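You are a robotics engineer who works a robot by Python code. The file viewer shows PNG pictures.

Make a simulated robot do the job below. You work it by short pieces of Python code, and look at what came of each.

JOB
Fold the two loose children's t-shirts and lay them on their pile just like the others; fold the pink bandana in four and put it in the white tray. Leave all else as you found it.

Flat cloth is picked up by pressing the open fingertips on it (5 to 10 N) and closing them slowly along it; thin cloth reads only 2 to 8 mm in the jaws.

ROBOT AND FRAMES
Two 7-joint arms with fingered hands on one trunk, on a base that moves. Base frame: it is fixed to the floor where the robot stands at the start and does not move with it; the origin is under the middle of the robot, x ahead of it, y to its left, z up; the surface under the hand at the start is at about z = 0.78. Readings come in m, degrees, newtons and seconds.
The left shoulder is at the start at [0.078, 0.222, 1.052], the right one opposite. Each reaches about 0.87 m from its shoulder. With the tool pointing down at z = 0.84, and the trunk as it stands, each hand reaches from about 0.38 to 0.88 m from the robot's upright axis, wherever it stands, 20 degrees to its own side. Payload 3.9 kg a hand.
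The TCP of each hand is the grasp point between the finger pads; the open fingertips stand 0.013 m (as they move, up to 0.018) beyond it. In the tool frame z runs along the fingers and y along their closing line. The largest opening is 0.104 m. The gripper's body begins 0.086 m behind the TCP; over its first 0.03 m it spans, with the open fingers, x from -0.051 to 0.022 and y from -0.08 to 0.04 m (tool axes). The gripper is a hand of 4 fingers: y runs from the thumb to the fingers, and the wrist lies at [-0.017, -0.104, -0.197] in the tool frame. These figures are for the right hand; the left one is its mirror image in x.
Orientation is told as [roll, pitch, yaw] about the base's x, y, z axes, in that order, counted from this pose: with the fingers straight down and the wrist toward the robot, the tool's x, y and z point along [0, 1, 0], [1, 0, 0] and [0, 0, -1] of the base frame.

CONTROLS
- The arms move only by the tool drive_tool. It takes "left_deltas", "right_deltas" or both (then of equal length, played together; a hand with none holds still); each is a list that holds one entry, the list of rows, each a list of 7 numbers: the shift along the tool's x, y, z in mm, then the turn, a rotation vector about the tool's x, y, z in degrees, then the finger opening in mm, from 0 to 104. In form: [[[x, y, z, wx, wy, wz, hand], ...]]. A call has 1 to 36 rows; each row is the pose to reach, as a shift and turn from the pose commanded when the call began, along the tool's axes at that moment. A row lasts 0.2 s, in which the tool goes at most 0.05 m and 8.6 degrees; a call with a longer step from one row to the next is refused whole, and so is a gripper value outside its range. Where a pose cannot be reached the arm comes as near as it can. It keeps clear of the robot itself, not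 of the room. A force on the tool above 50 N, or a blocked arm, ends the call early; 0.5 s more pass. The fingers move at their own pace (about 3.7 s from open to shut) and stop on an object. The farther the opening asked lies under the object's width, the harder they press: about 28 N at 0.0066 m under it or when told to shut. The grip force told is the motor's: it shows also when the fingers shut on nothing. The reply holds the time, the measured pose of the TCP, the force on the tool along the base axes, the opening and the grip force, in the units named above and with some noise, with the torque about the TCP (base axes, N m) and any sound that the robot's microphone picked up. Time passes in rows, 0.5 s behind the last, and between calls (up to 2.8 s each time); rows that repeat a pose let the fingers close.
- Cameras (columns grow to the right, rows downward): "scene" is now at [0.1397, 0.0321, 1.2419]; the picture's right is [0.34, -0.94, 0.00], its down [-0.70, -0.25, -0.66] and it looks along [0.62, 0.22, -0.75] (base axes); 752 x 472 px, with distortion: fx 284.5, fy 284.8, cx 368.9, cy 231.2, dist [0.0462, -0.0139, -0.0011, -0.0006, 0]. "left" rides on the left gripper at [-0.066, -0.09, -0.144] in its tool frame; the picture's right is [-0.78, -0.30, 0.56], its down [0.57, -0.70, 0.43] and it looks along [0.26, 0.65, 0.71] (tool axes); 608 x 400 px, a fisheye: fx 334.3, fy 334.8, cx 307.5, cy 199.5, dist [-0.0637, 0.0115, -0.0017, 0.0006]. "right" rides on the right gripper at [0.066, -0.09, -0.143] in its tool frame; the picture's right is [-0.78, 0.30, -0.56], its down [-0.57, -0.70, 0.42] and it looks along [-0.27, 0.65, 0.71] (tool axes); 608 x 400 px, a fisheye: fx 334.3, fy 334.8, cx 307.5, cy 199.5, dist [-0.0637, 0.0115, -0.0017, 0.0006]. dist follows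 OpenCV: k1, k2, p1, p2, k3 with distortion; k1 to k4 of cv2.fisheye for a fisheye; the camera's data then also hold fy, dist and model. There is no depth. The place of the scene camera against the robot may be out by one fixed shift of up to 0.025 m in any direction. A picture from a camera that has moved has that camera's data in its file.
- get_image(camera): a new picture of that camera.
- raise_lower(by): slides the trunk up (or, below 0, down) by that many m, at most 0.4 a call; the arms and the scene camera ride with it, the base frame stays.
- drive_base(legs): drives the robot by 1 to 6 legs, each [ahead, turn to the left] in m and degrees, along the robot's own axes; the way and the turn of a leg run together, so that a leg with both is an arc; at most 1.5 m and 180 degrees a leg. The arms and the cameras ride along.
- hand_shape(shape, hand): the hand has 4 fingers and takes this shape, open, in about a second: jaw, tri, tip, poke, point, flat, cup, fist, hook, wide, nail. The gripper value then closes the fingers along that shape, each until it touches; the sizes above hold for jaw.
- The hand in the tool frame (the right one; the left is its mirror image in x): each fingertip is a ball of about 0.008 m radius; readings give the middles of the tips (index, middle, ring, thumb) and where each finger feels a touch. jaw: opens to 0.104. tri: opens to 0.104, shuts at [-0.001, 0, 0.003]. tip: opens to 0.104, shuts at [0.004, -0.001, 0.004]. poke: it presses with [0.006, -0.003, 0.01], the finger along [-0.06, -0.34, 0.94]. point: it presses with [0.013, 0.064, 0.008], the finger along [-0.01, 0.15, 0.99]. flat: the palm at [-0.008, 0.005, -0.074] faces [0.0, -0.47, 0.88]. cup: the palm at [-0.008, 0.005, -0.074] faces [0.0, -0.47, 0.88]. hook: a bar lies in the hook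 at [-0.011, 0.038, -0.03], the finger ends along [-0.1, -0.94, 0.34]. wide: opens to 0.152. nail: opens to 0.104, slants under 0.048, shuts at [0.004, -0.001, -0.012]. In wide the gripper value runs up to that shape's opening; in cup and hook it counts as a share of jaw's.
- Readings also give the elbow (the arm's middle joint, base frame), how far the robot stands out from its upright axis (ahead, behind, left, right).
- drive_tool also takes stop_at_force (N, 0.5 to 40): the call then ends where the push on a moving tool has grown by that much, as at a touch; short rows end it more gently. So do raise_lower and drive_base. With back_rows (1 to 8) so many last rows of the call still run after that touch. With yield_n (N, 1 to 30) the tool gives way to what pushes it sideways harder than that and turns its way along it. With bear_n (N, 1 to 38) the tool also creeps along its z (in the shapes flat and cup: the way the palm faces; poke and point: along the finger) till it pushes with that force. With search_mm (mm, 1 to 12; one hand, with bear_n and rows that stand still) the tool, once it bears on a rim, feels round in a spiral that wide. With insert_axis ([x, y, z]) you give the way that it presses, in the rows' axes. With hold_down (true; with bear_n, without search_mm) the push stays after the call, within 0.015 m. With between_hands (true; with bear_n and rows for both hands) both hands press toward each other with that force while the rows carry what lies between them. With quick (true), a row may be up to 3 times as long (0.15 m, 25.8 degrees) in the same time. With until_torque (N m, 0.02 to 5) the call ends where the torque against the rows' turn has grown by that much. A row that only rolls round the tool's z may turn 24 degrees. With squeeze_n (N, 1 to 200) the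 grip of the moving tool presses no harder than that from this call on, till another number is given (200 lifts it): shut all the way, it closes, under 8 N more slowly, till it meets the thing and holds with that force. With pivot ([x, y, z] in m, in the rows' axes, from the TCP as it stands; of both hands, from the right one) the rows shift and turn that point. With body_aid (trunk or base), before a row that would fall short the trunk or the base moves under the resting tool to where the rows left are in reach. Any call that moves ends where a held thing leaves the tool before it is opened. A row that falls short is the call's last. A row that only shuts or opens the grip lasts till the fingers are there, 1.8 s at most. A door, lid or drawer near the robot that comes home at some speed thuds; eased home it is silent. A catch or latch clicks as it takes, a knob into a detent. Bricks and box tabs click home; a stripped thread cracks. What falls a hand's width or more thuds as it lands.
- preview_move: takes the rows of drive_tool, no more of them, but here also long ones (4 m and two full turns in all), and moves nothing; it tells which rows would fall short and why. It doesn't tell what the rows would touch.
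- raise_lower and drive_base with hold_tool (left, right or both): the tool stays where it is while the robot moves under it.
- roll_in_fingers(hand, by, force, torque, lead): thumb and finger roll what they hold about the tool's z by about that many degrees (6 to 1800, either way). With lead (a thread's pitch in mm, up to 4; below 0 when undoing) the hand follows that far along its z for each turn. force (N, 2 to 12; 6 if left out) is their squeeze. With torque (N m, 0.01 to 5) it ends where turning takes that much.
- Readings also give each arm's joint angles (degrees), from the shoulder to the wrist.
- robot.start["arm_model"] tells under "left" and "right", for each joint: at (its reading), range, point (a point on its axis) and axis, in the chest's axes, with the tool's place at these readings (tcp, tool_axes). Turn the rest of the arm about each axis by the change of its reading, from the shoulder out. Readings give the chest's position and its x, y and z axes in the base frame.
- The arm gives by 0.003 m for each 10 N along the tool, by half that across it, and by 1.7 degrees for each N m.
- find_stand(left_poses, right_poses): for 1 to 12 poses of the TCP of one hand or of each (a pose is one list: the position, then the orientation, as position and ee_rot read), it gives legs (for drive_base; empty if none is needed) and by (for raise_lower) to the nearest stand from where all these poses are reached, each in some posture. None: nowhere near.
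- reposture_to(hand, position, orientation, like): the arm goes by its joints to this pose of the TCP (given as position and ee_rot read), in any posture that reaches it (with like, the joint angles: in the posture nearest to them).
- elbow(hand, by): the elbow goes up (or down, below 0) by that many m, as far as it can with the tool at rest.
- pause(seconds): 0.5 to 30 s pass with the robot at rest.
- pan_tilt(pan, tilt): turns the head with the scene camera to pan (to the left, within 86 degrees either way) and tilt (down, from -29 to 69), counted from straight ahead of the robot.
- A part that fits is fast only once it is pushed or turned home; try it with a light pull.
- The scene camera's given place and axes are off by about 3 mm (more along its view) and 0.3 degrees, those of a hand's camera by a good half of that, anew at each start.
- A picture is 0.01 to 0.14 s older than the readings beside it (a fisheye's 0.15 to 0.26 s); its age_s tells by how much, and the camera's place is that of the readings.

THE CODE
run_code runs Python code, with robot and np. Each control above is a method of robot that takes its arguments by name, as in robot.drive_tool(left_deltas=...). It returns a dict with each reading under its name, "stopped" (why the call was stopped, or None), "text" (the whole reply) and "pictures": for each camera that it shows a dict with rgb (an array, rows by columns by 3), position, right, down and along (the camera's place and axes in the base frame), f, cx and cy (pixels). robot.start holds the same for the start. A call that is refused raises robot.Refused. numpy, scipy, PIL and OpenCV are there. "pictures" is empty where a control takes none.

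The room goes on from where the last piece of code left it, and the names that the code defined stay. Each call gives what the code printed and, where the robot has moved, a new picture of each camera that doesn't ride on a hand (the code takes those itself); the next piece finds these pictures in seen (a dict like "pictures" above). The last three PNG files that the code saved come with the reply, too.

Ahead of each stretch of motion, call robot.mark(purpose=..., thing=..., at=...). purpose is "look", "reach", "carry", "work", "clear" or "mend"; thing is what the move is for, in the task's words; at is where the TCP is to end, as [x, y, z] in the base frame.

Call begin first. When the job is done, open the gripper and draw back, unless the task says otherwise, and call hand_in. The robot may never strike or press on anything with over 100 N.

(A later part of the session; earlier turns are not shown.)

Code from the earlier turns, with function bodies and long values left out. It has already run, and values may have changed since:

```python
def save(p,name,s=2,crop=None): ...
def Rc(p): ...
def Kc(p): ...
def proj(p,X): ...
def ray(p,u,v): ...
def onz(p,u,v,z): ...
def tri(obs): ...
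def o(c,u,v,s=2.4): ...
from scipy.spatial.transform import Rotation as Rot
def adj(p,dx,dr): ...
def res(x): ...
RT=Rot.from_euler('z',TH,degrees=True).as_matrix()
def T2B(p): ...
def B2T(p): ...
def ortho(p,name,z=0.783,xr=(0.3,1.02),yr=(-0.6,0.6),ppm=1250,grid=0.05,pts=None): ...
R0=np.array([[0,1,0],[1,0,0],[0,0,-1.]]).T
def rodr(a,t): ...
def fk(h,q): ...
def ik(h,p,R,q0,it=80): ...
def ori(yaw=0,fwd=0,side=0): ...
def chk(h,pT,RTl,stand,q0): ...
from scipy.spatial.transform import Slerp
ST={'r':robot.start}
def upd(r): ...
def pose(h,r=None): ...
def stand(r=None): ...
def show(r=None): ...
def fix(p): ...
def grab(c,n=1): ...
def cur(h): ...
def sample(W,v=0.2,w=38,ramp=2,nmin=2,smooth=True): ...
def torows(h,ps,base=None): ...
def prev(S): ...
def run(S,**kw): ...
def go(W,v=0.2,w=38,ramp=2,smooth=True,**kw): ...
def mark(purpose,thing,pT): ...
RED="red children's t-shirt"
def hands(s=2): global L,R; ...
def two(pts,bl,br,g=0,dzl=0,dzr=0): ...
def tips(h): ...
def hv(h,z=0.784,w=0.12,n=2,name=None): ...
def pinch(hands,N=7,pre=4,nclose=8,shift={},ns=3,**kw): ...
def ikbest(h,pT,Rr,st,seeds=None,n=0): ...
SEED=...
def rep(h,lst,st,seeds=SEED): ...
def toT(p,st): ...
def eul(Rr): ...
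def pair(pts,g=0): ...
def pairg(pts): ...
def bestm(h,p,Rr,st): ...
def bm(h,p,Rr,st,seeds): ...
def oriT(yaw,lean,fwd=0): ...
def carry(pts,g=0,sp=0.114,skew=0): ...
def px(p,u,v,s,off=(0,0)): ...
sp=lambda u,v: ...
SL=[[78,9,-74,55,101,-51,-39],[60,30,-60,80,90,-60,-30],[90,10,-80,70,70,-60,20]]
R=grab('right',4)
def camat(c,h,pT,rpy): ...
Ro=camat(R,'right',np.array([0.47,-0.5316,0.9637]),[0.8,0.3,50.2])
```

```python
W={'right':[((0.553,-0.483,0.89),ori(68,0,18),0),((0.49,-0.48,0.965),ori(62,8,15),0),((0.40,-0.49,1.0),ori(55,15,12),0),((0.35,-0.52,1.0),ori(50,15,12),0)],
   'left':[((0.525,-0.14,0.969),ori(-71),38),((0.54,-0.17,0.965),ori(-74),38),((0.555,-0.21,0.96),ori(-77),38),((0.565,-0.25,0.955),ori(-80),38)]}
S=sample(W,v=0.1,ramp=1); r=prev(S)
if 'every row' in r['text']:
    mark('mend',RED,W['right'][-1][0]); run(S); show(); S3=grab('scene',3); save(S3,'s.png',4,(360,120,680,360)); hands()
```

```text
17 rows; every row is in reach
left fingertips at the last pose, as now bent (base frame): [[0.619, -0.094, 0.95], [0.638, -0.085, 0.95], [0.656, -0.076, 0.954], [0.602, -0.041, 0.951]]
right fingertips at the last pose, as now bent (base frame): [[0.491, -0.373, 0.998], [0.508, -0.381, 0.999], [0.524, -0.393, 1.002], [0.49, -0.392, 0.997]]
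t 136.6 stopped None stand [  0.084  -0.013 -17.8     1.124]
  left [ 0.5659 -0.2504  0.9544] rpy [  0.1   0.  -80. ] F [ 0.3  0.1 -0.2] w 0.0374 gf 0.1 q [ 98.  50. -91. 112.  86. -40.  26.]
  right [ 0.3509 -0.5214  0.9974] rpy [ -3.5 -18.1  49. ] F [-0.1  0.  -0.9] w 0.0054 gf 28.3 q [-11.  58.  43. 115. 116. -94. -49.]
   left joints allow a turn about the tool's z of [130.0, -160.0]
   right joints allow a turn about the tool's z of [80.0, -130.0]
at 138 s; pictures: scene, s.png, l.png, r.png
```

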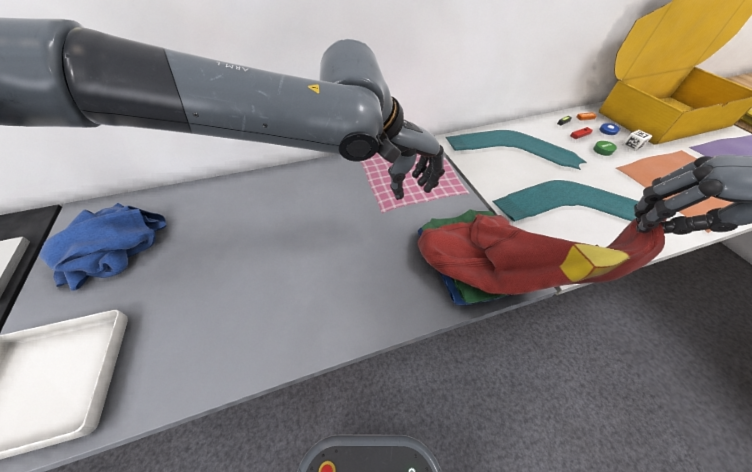

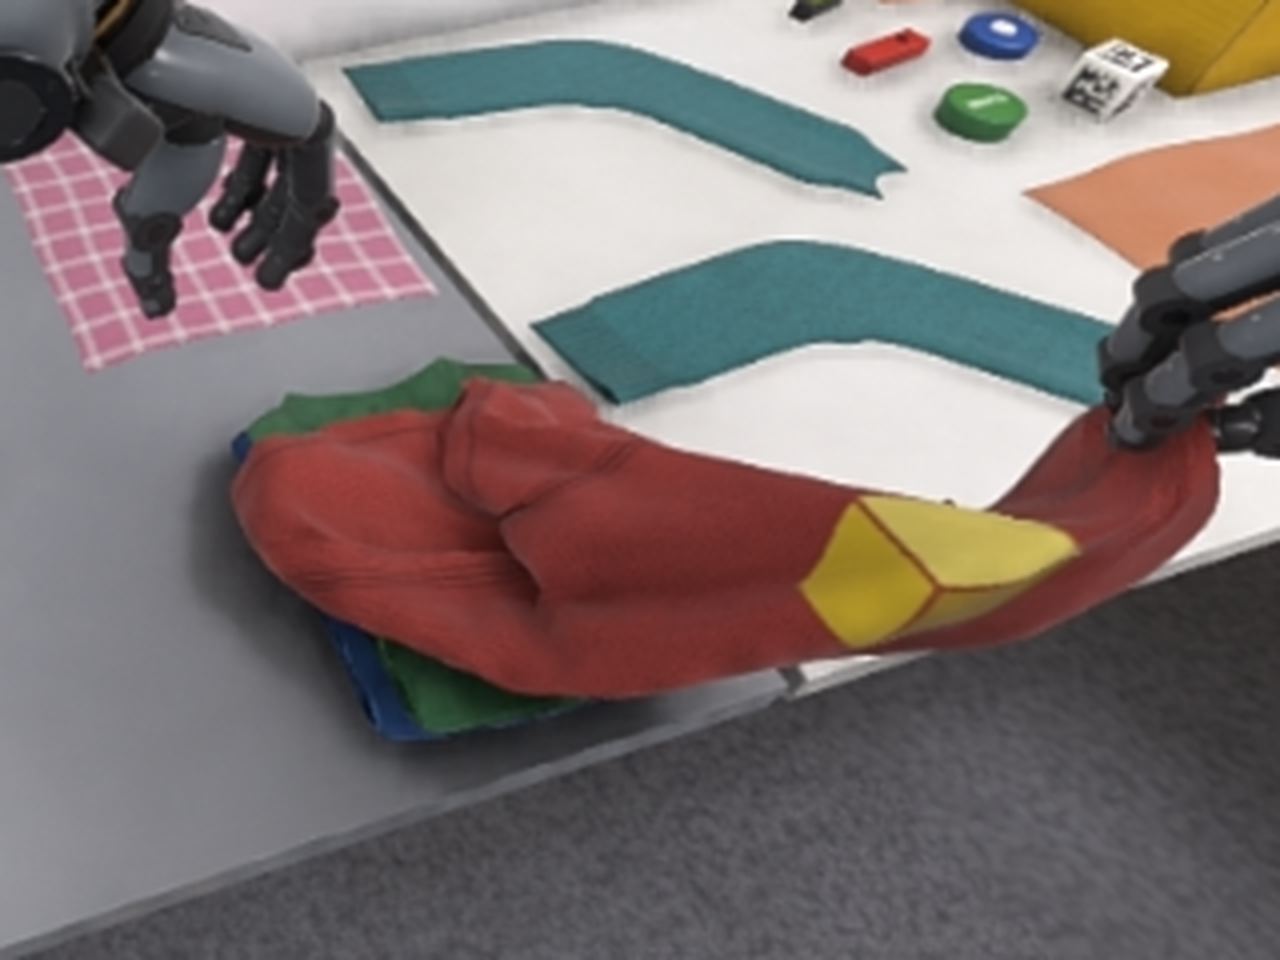

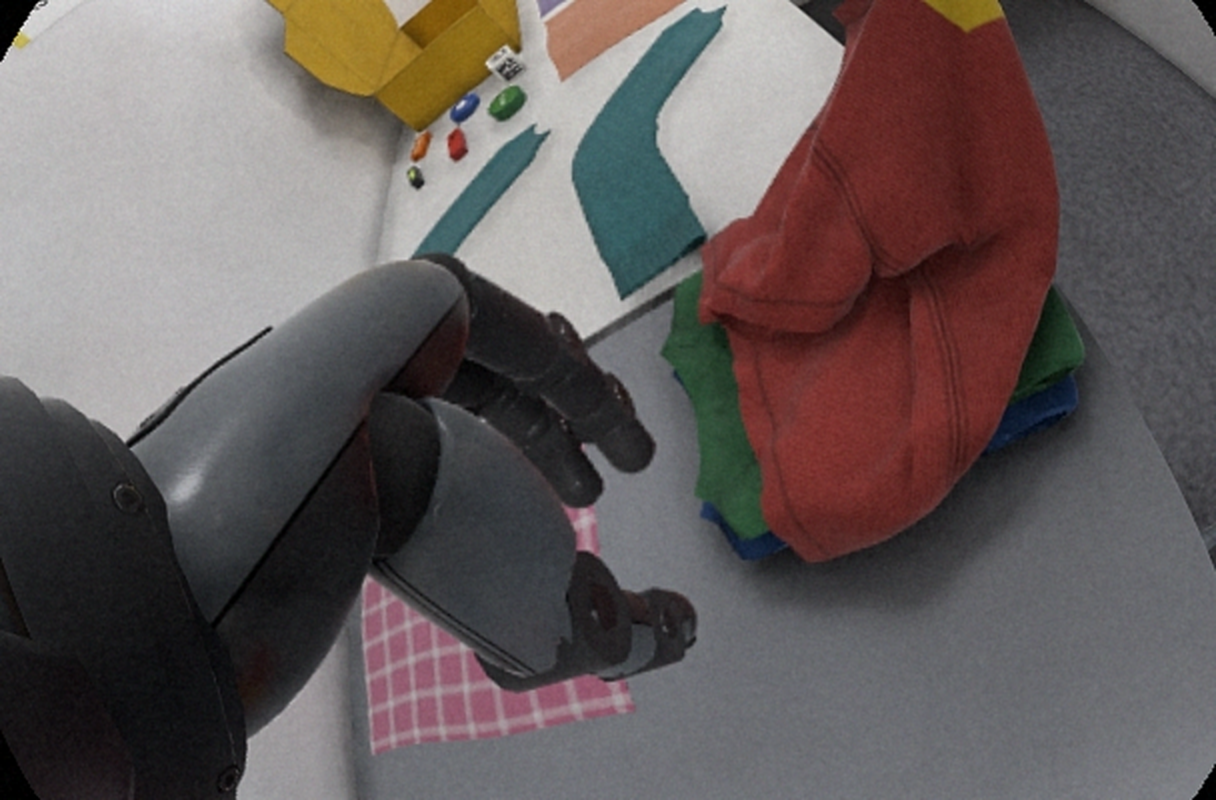

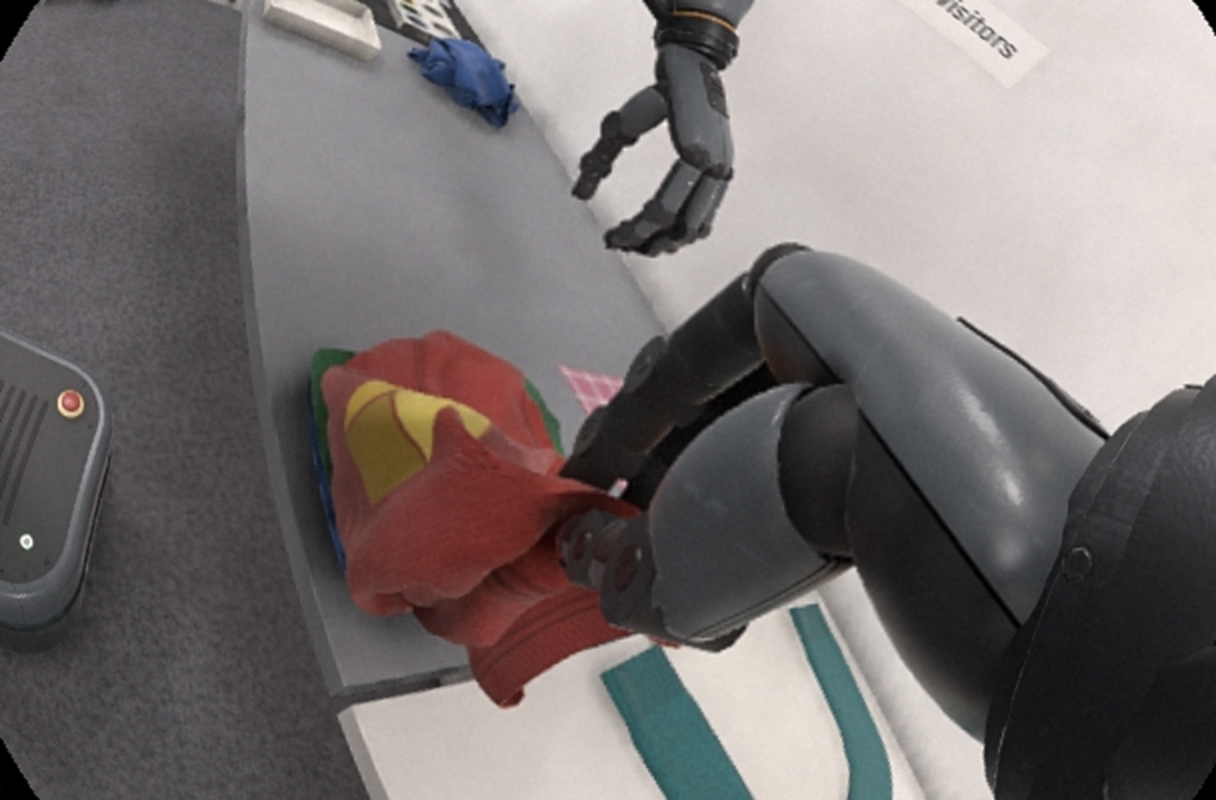

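```python
W={'right':[((0.30,-0.515,0.995),ori(42,15,12),0),((0.235,-0.50,0.975),ori(30,15,10),0)]}
S=sample(W,v=0.09,ramp=1); r=prev(S)
if 'every row' in r['text']:
    mark('mend',RED,W['right'][-1][0]); run(S); show(); S3=grab('scene',3); save(S3,'s.png',4,(380,160,700,400)); hands()
```

```text
8 rows; every row is in reach
right fingertips at the last pose, as now bent (base frame): [[0.379, -0.39, 0.976], [0.392, -0.403, 0.975], [0.402, -0.42, 0.976], [0.372, -0.407, 0.974]]
t 140.6 stopped None stand [  0.084  -0.013 -17.8     1.124]
  left [ 0.5657 -0.25    0.9544] rpy [  0.1   0.  -80. ] F [ 0.3  0.1 -0.3] w 0.0374 gf 0.1 q [ 98.  50. -91. 112.  85. -40.  26.]
  right [ 0.2344 -0.4992  0.9754] rpy [  1.3 -18.   28.9] F [-0.4 -0.2 -1. ] w 0.0038 gf 28.0 q [-33.  38.  65. 134. 116. -94. -40.]
   right joints allow a turn about the tool's z of [20.0, -150.0]
at 141 s; pictures: scene, s.png, l.png, r.png
```

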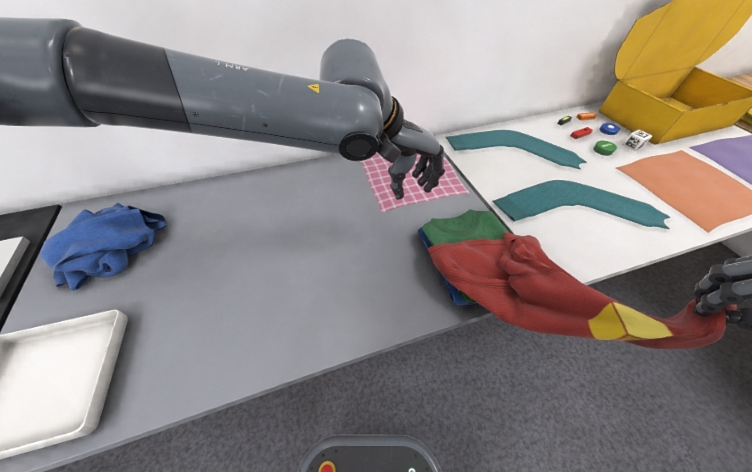

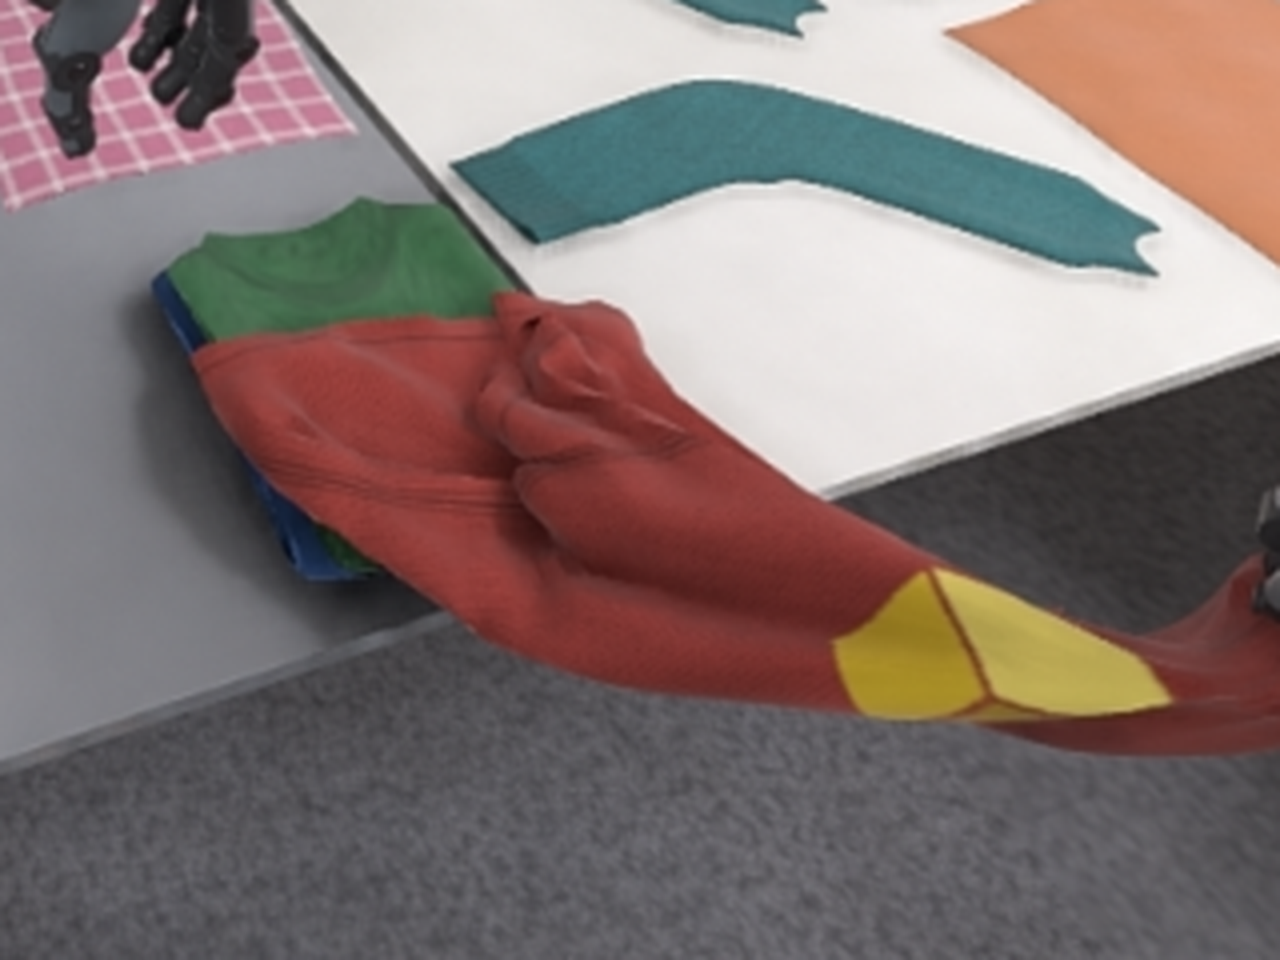

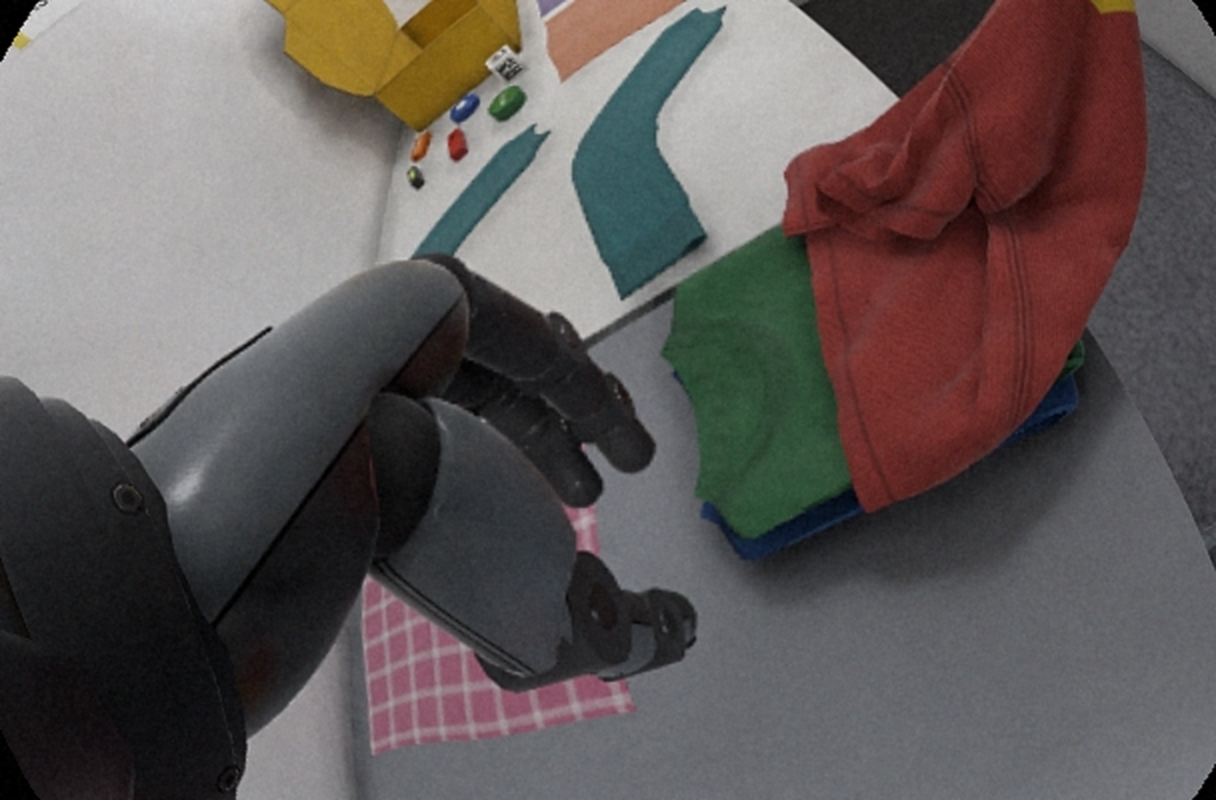

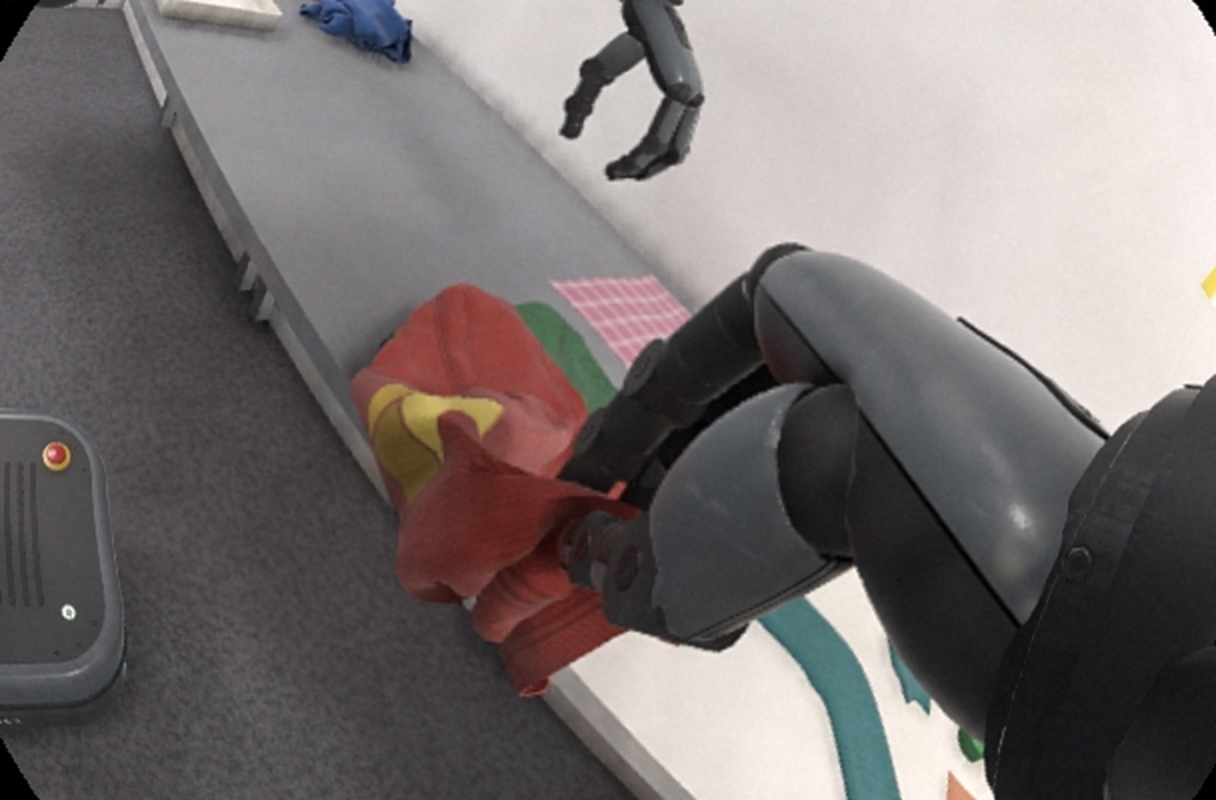

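```python
L=grab('left',6); save(L,'l.png',8,(375,30,535,180)); S3=grab('scene',6); save(S3,'s.png',10,(450,215,580,305))
```

```text
at 141 s; pictures: l.png, s.png
```

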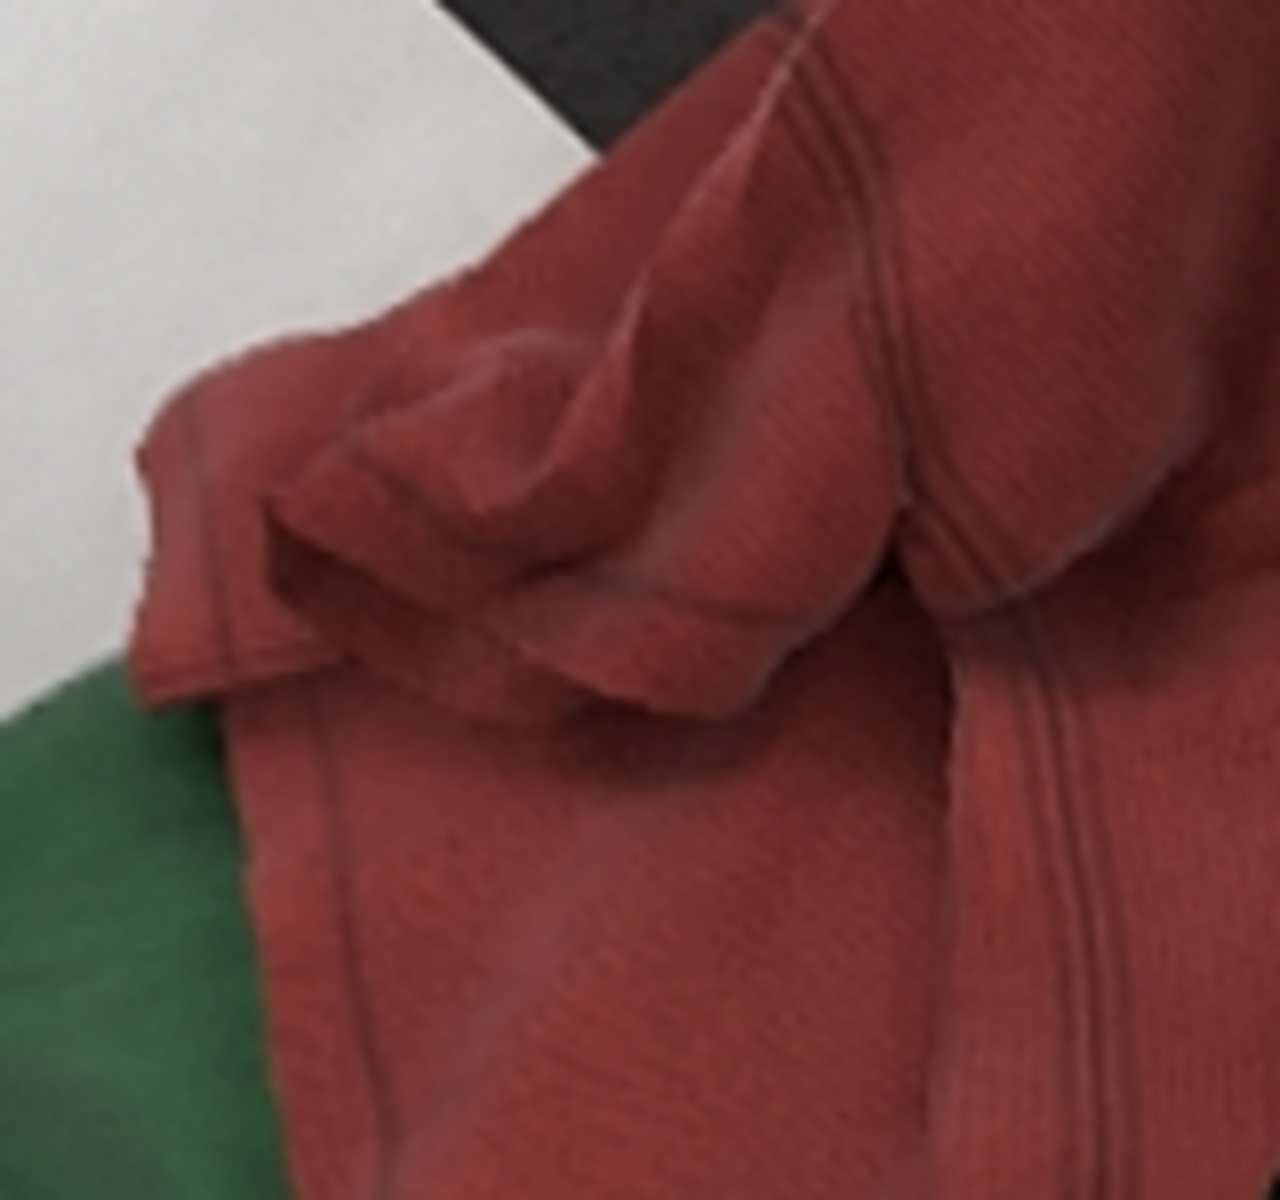

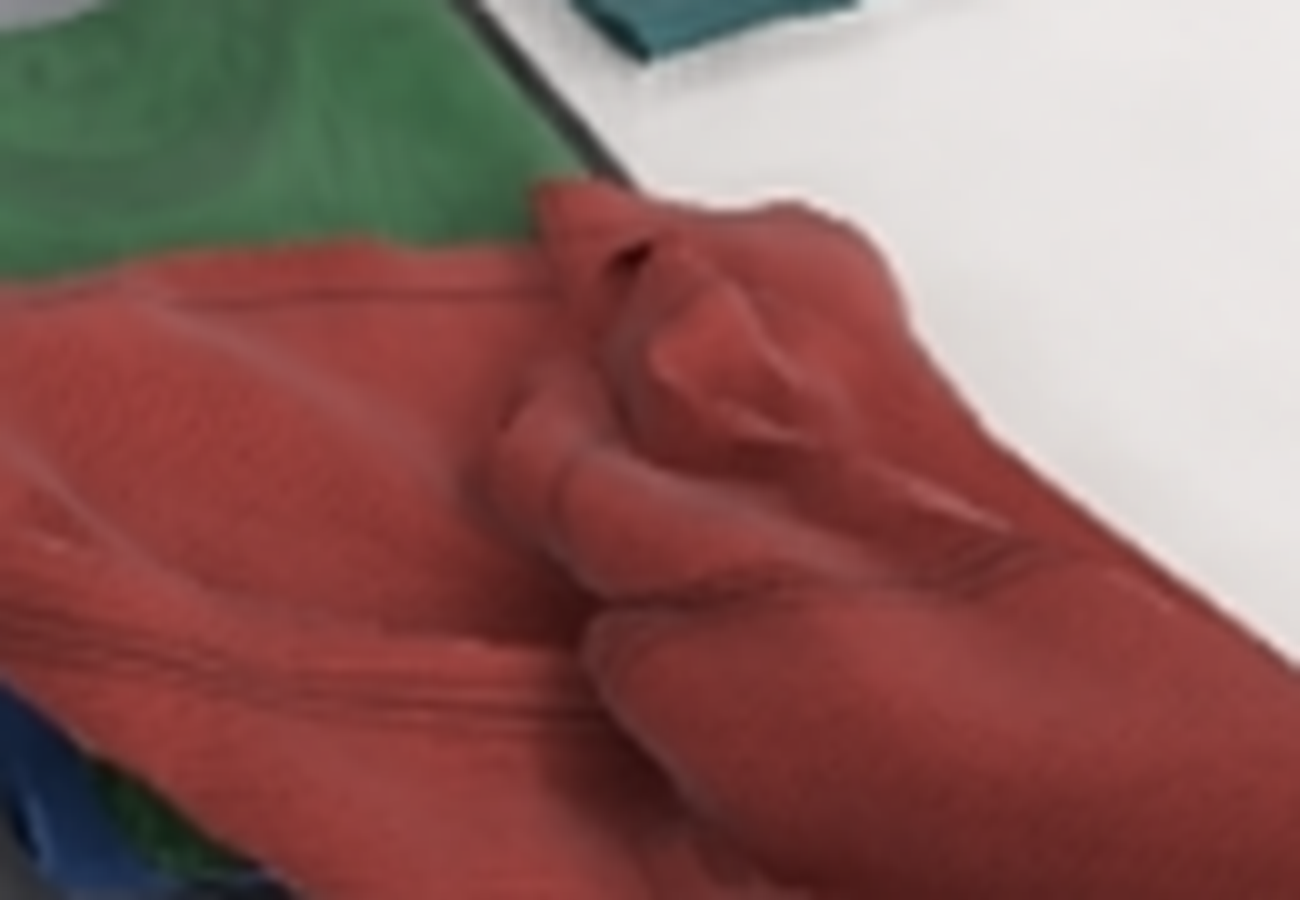

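```python
lp=lambda u,v: px(L,u,v,8,(375,30)); sp=lambda u,v: px(S3,u,v,10,(450,215))
for n,obs in dict(seam=[lp(148,705),sp(538,185)],fold=[lp(140,455),sp(790,203)],sleeve=[lp(270,497),sp(660,245)],fold2=[lp(330,335),sp(905,310)]).items():
    X,e=tri(obs); print(n,B2T(X),e)
st=stand()
for y in [-60,-75,-90]:
    for tl in [0,-15]:
        print(y,tl,bm('left',(0.50,-0.48,0.84),ori(y,0,tl),st,SL+[ST['r']['left_joint angles']]))
```

```text
seam [ 0.5009 -0.4472  0.827 ] [0.0024, 0.0024]
fold [ 0.4828 -0.4981  0.8241] [0.0015, 0.0015]
sleeve [ 0.4698 -0.4478  0.8467] [0.0001, 0.0001]
fold2 [ 0.4469 -0.4927  0.8325] [0.0025, 0.0025]
-60 0 (19, [95, -4, -96, 62, 67, -43, 60])
-60 -15 (27, [83, 4, -92, 73, 35, -37, 78])
-75 0 (20, [95, -3, -94, 60, 78, -37, 36])
-75 -15 (29, [84, 6, -93, 72, 44, -26, 59])
-90 0 (18, [93, -5, -88, 53, 94, -39, 4])
-90 -15 (29, [89, 6, -96, 70, 72, -17, 27])
at 141 s; pictures: none, as the robot has not moved
```

```python
W={'right':[((0.31,-0.48,1.09),ori(30,22,10),0),((0.41,-0.41,1.24),ori(25,38,8),0),((0.50,-0.28,1.35),ori(10,50,5),0)],
   'left':[((0.56,-0.17,0.96),ori(-80),42),((0.56,-0.05,0.965),ori(-82),46),((0.58,0.07,0.97),ori(-85),50)]}
S=sample(W,v=0.16,ramp=2); r=prev(S)
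if 'every row' in r['text']:
    mark('mend',RED,W['right'][-1][0]); run(S); show()
    upd(robot.drive_base(legs=[[-0.055,17.8]])); show()
```

```text
18 rows; every row is in reach
left fingertips at the last pose, as now bent (base frame): [[0.533, 0.215, 0.966], [0.552, 0.223, 0.966], [0.571, 0.231, 0.97], [0.52, 0.269, 0.967]]
right fingertips at the last pose, as now bent (base frame): [[0.571, -0.104, 1.356], [0.578, -0.122, 1.356], [0.58, -0.142, 1.355], [0.561, -0.118, 1.346]]
t 145.4 stopped None stand [  0.084  -0.013 -17.8     1.125]
  left [0.5794 0.0701 0.9698] rpy [ -0.4   0.  -84.9] F [ 0.3 -0.3 -0.9] w 0.0493 gf 0.1 q [ 90. 108. -86. 133. 126. -49. -34.]
  right [ 0.5016 -0.2828  1.3498] rpy [ -4.2 -50.    9.4] F [-0.2 -0.6 -1.6] w 0.0019 gf 28.1 q [ -5. 111.  50. 135.  67. -38.  65.]
   left joints allow a turn about the tool's z of [170.0, -20.0]
   right joints allow a turn about the tool's z of [120.0, -20.0]
t 147.4 stopped None stand [ 0.029 -0.004  0.2    1.125]
  left [0.4763 0.2258 0.9698] rpy [ -0.4  -0.  -67.2] F [ 0.2  0.  -0.2] w 0.0493 gf 0.1 q [ 90. 108. -86. 133. 126. -49. -34.]
  right [ 0.5094 -0.1338  1.3499] rpy [ -4.2 -50.   27.1] F [ 0.2 -0.9 -2.2] w 0.0019 gf 27.7 q [ -5. 112.  50. 135.  67. -38.  65.]
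at 148 s; pictures: scene
```

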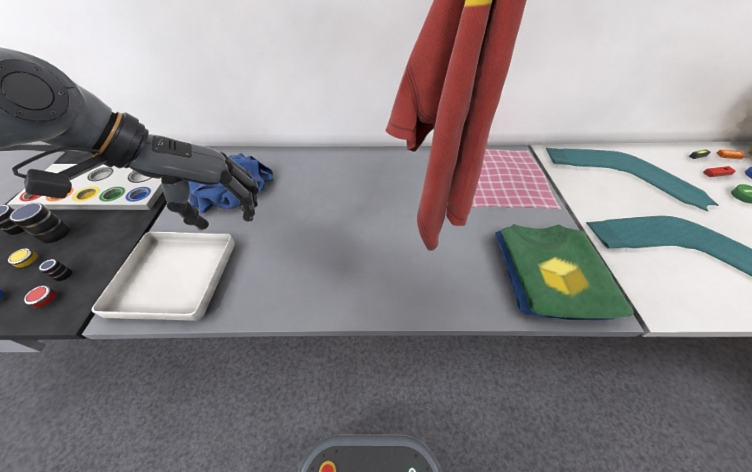

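```python
S3=grab('scene',6); save(S3,'s.png',4.5,(330,0,580,270)); L=grab('left',4); R=grab('right',4); save(L,'l.png',2.2); save(R,'r.png',2.2)
```

```text
at 151 s; pictures: s.png, l.png, r.png
```

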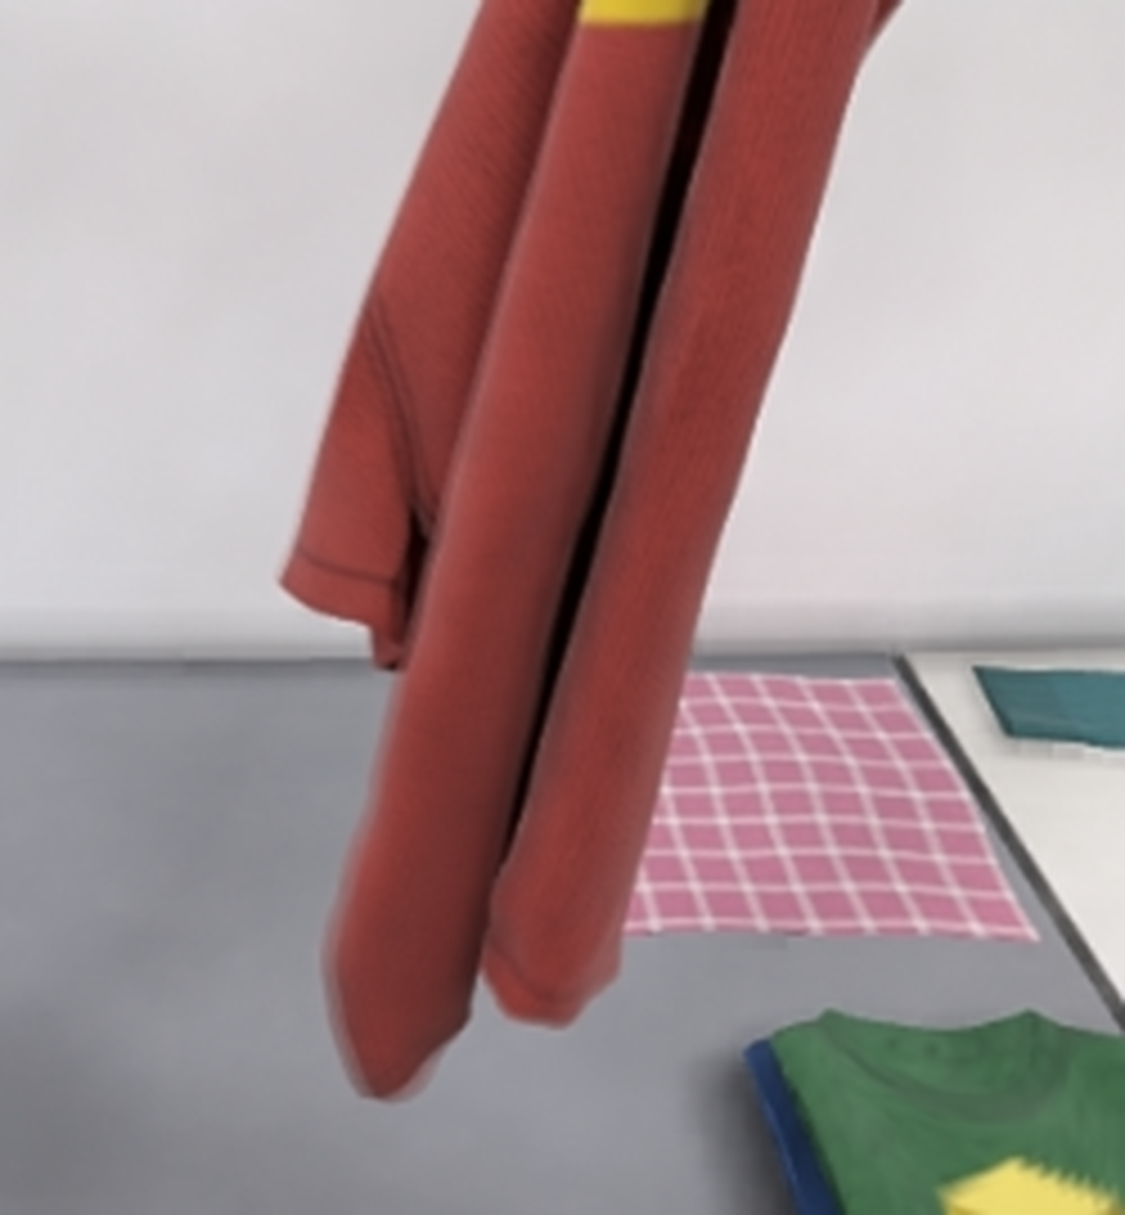

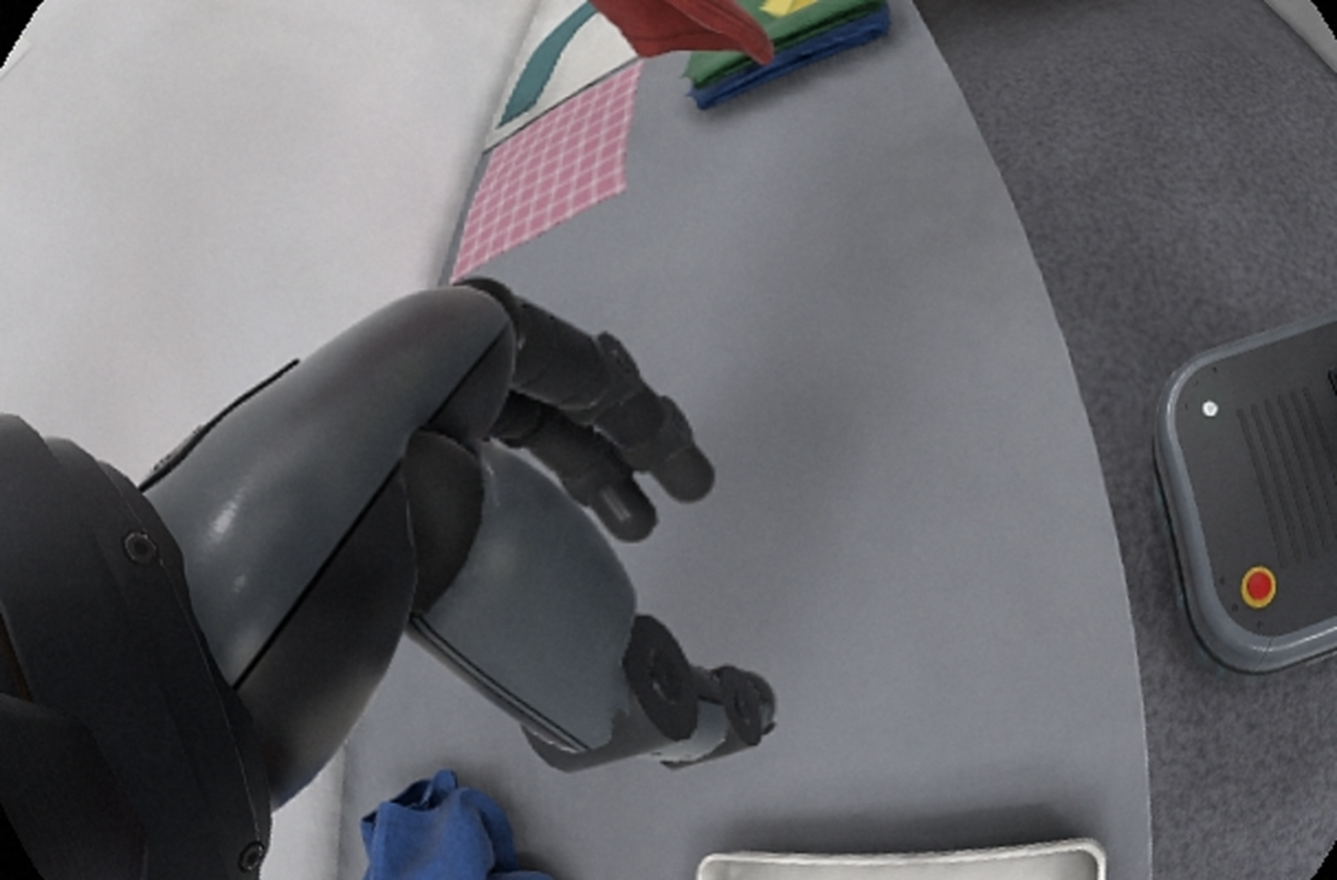

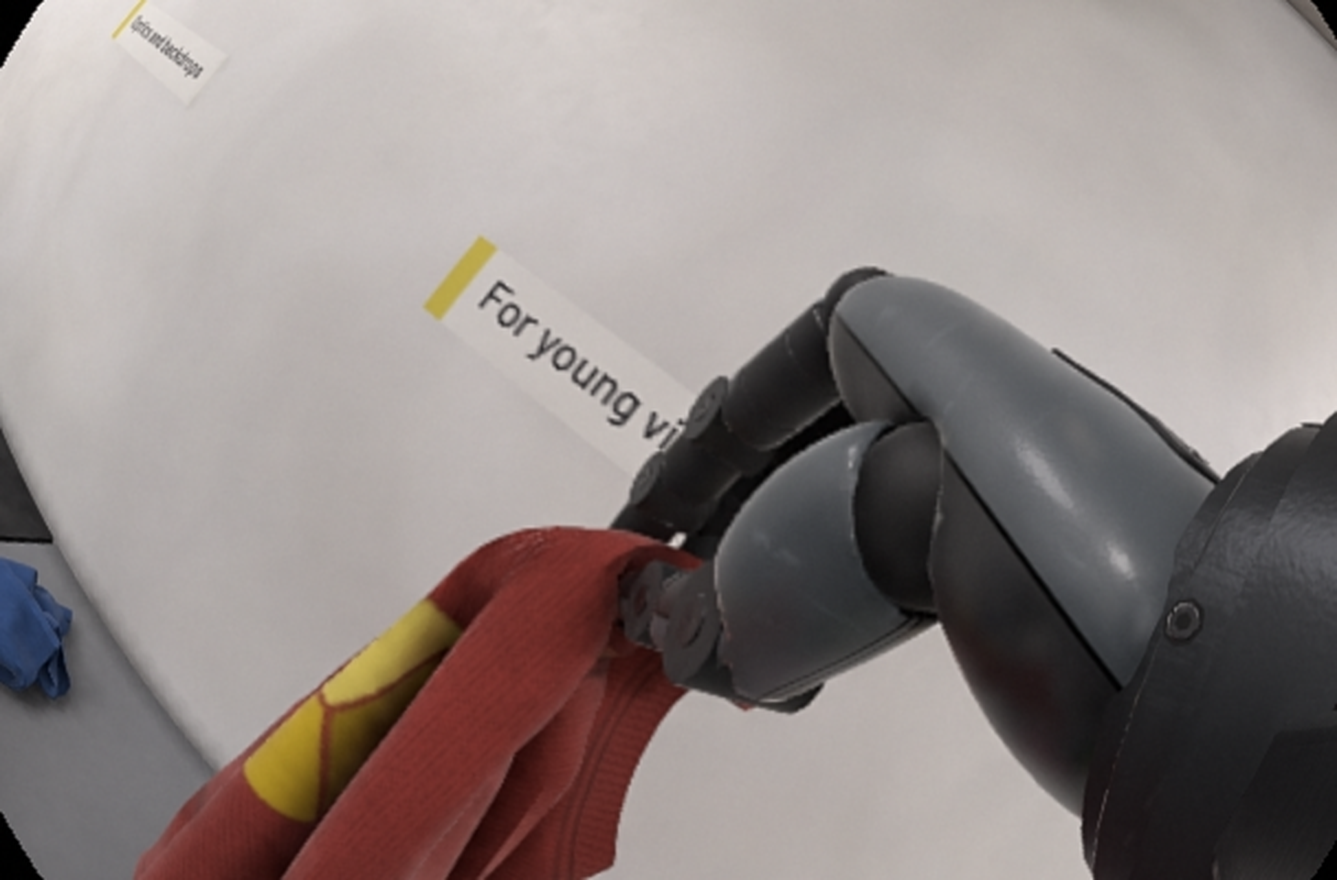

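```python
for z in (0.92,0.94,0.96): print(B2T(onz(*px(S3,545,1025,4.5,(330,0)),z)),B2T(onz(*px(S3,385,1100,4.5,(330,0)),z-0.04)))
def shake(h,yaw,pitch=0,roll=0):
    "fingers level along heading yaw (pitch>0: pointing down), index up"
    z=np.array([1.,0,0]); x=np.array([0,0,-1.]) if h=='left' else np.array([0,0,1.]); y=np.cross(z,x)
    return Rot.from_euler('z',yaw,degrees=True).as_matrix()@Rot.from_euler('y',pitch,degrees=True).as_matrix()@Rot.from_euler('x',roll,degrees=True).as_matrix()@np.array([x,y,z]).T
st=stand()
for y in (-30,-45,-60):
  for pt in (0,20):
    print(y,pt,bm('left',(0.6,-0.04,0.95),shake('left',y,pt),st,SEED+[ST['r']['left_joint angles']]), np.degrees(Rot.from_matrix(shake('left',y,pt)@pose('left')[1].T).magnitude()).round())
W={'right':[((0.58,-0.10,1.355),ori(12,50,5),0),((0.65,-0.06,1.36),ori(0,50,5),0)],
   'left':[((0.52,0.16,0.975),Slerp([0,1],Rot.from_matrix([pose('left')[1],shake('left',-45,15)]))(0.5).as_matrix(),50),((0.53,0.07,0.96),shake('left',-45,15),50)]}
S=sample(W,v=0.1,ramp=2); r=prev(S)
```

```text
[ 0.4979 -0.1493  0.92  ] [ 0.4914 -0.0909  0.88  ]
[ 0.4807 -0.1418  0.94  ] [ 0.4761 -0.0869  0.9   ]
[ 0.4635 -0.1343  0.96  ] [ 0.4608 -0.0829  0.92  ]
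-30 0 (11, [110, 16, -136, 114, 21, -102, -112]) 143.0
-30 20 (27, [16, 4, -50, 106, -51, -77, 140]) 137.0
-45 0 (16, [-2, 0, -38, 104, -70, -31, 156]) 133.0
-45 20 (30, [12, 10, -46, 114, -39, -61, 129]) 125.0
-60 0 (32, [1, 9, -36, 108, -41, -20, 137]) 124.0
-60 20 (26, [8, 10, -38, 118, -18, -49, 107]) 114.0
19 rows; right hand would fall short: row 17, 18, 19 (row 17: joint 2 at its end (1 is at the shoulder); short by 0.004 m and 0.0 degrees; another posture of the arm reaches the last pose; with body_aid the robot looks for a place from which the rows are in reach)
left fingertips at the last pose, as now bent (base frame): [[0.504, 0.255, 0.969], [0.499, 0.258, 0.948], [0.491, 0.262, 0.929], [0.47, 0.197, 0.959]]
right fingertips at the last pose, as now bent (base frame): [[0.645, 0.152, 1.367], [0.65, 0.134, 1.365], [0.65, 0.114, 1.361], [0.634, 0.141, 1.356]]
at 151 s; pictures: scene
```

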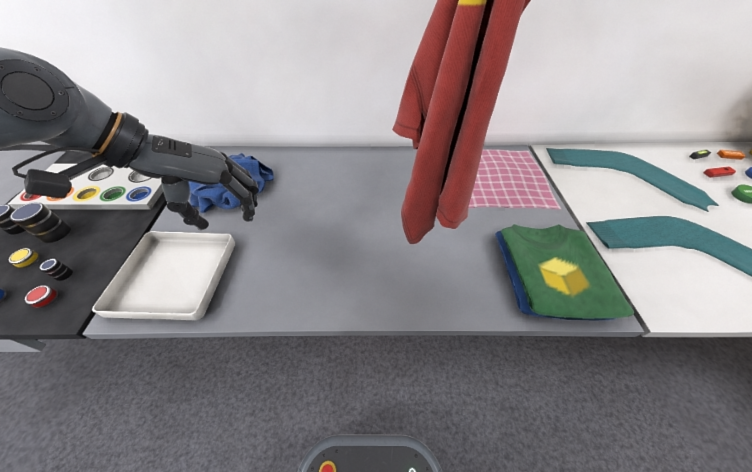

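```python
for tgt,yw,fw in [((0.64,-0.09,1.36),8,45),((0.63,-0.10,1.36),12,40),((0.62,-0.11,1.35),18,40)]:
    W['right']=[((np.array(tgt)+pose('right')[0])/2,ori((27+yw)/2,(50+fw)/2,5),0),(tgt,ori(yw,fw,5),0)]
    W['left'][1]=((0.53,0.05,0.96),shake('left',-45,15),50)
    S=sample(W,v=0.1,ramp=3); r=prev(S)
    if 'every row' in r['text']:
        mark('mend',RED,W['left'][-1][0]); run(S); show(); break
```

```text
19 rows; every row is in reach
left fingertips at the last pose, as now bent (base frame): [[0.51, 0.236, 0.969], [0.505, 0.238, 0.948], [0.497, 0.243, 0.929], [0.476, 0.178, 0.959]]
right fingertips at the last pose, as now bent (base frame): [[0.644, 0.122, 1.365], [0.651, 0.105, 1.365], [0.652, 0.084, 1.364], [0.634, 0.109, 1.356]]
t 157.9 stopped None stand [ 0.029 -0.004  0.3    1.125]
  left [0.5301 0.0501 0.9603] rpy [-74.9   0.   44.9] F [ 0.3  0.3 -0.5] w 0.0493 gf 0.1 q [-18.   3. -38. 133. -39. -43. 109.]
  right [ 0.6391 -0.0901  1.3608] rpy [ -1.3 -45.4   6.8] F [ 0.1 -0.8 -1.4] w 0.0019 gf 27.4 q [-24. 146.  57. 108.  61. -44.  86.]
   left joints allow a turn about the tool's z of [330.0, -20.0]
   right joints allow a turn about the tool's z of [10.0, -30.0]
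at 158 s; pictures: scene
```

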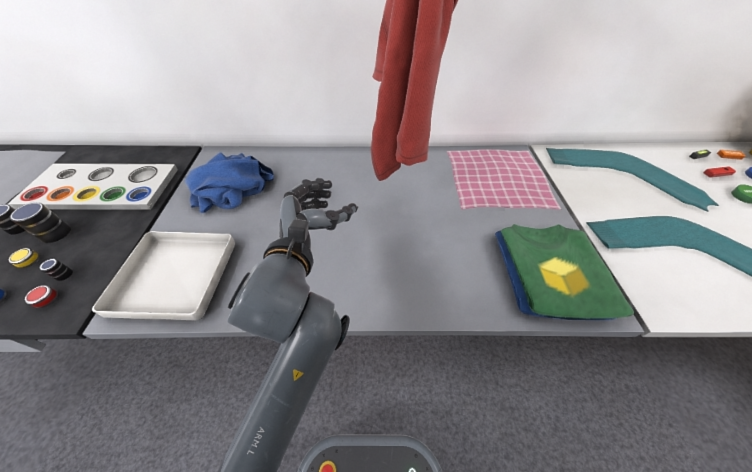

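```python
S3=grab('scene',1); save(S3,'s.png',4.5,(300,0,550,270)); L=grab('left',1); save(L,'l.png',2.4)
```

```text
at 158 s; pictures: s.png, l.png
```

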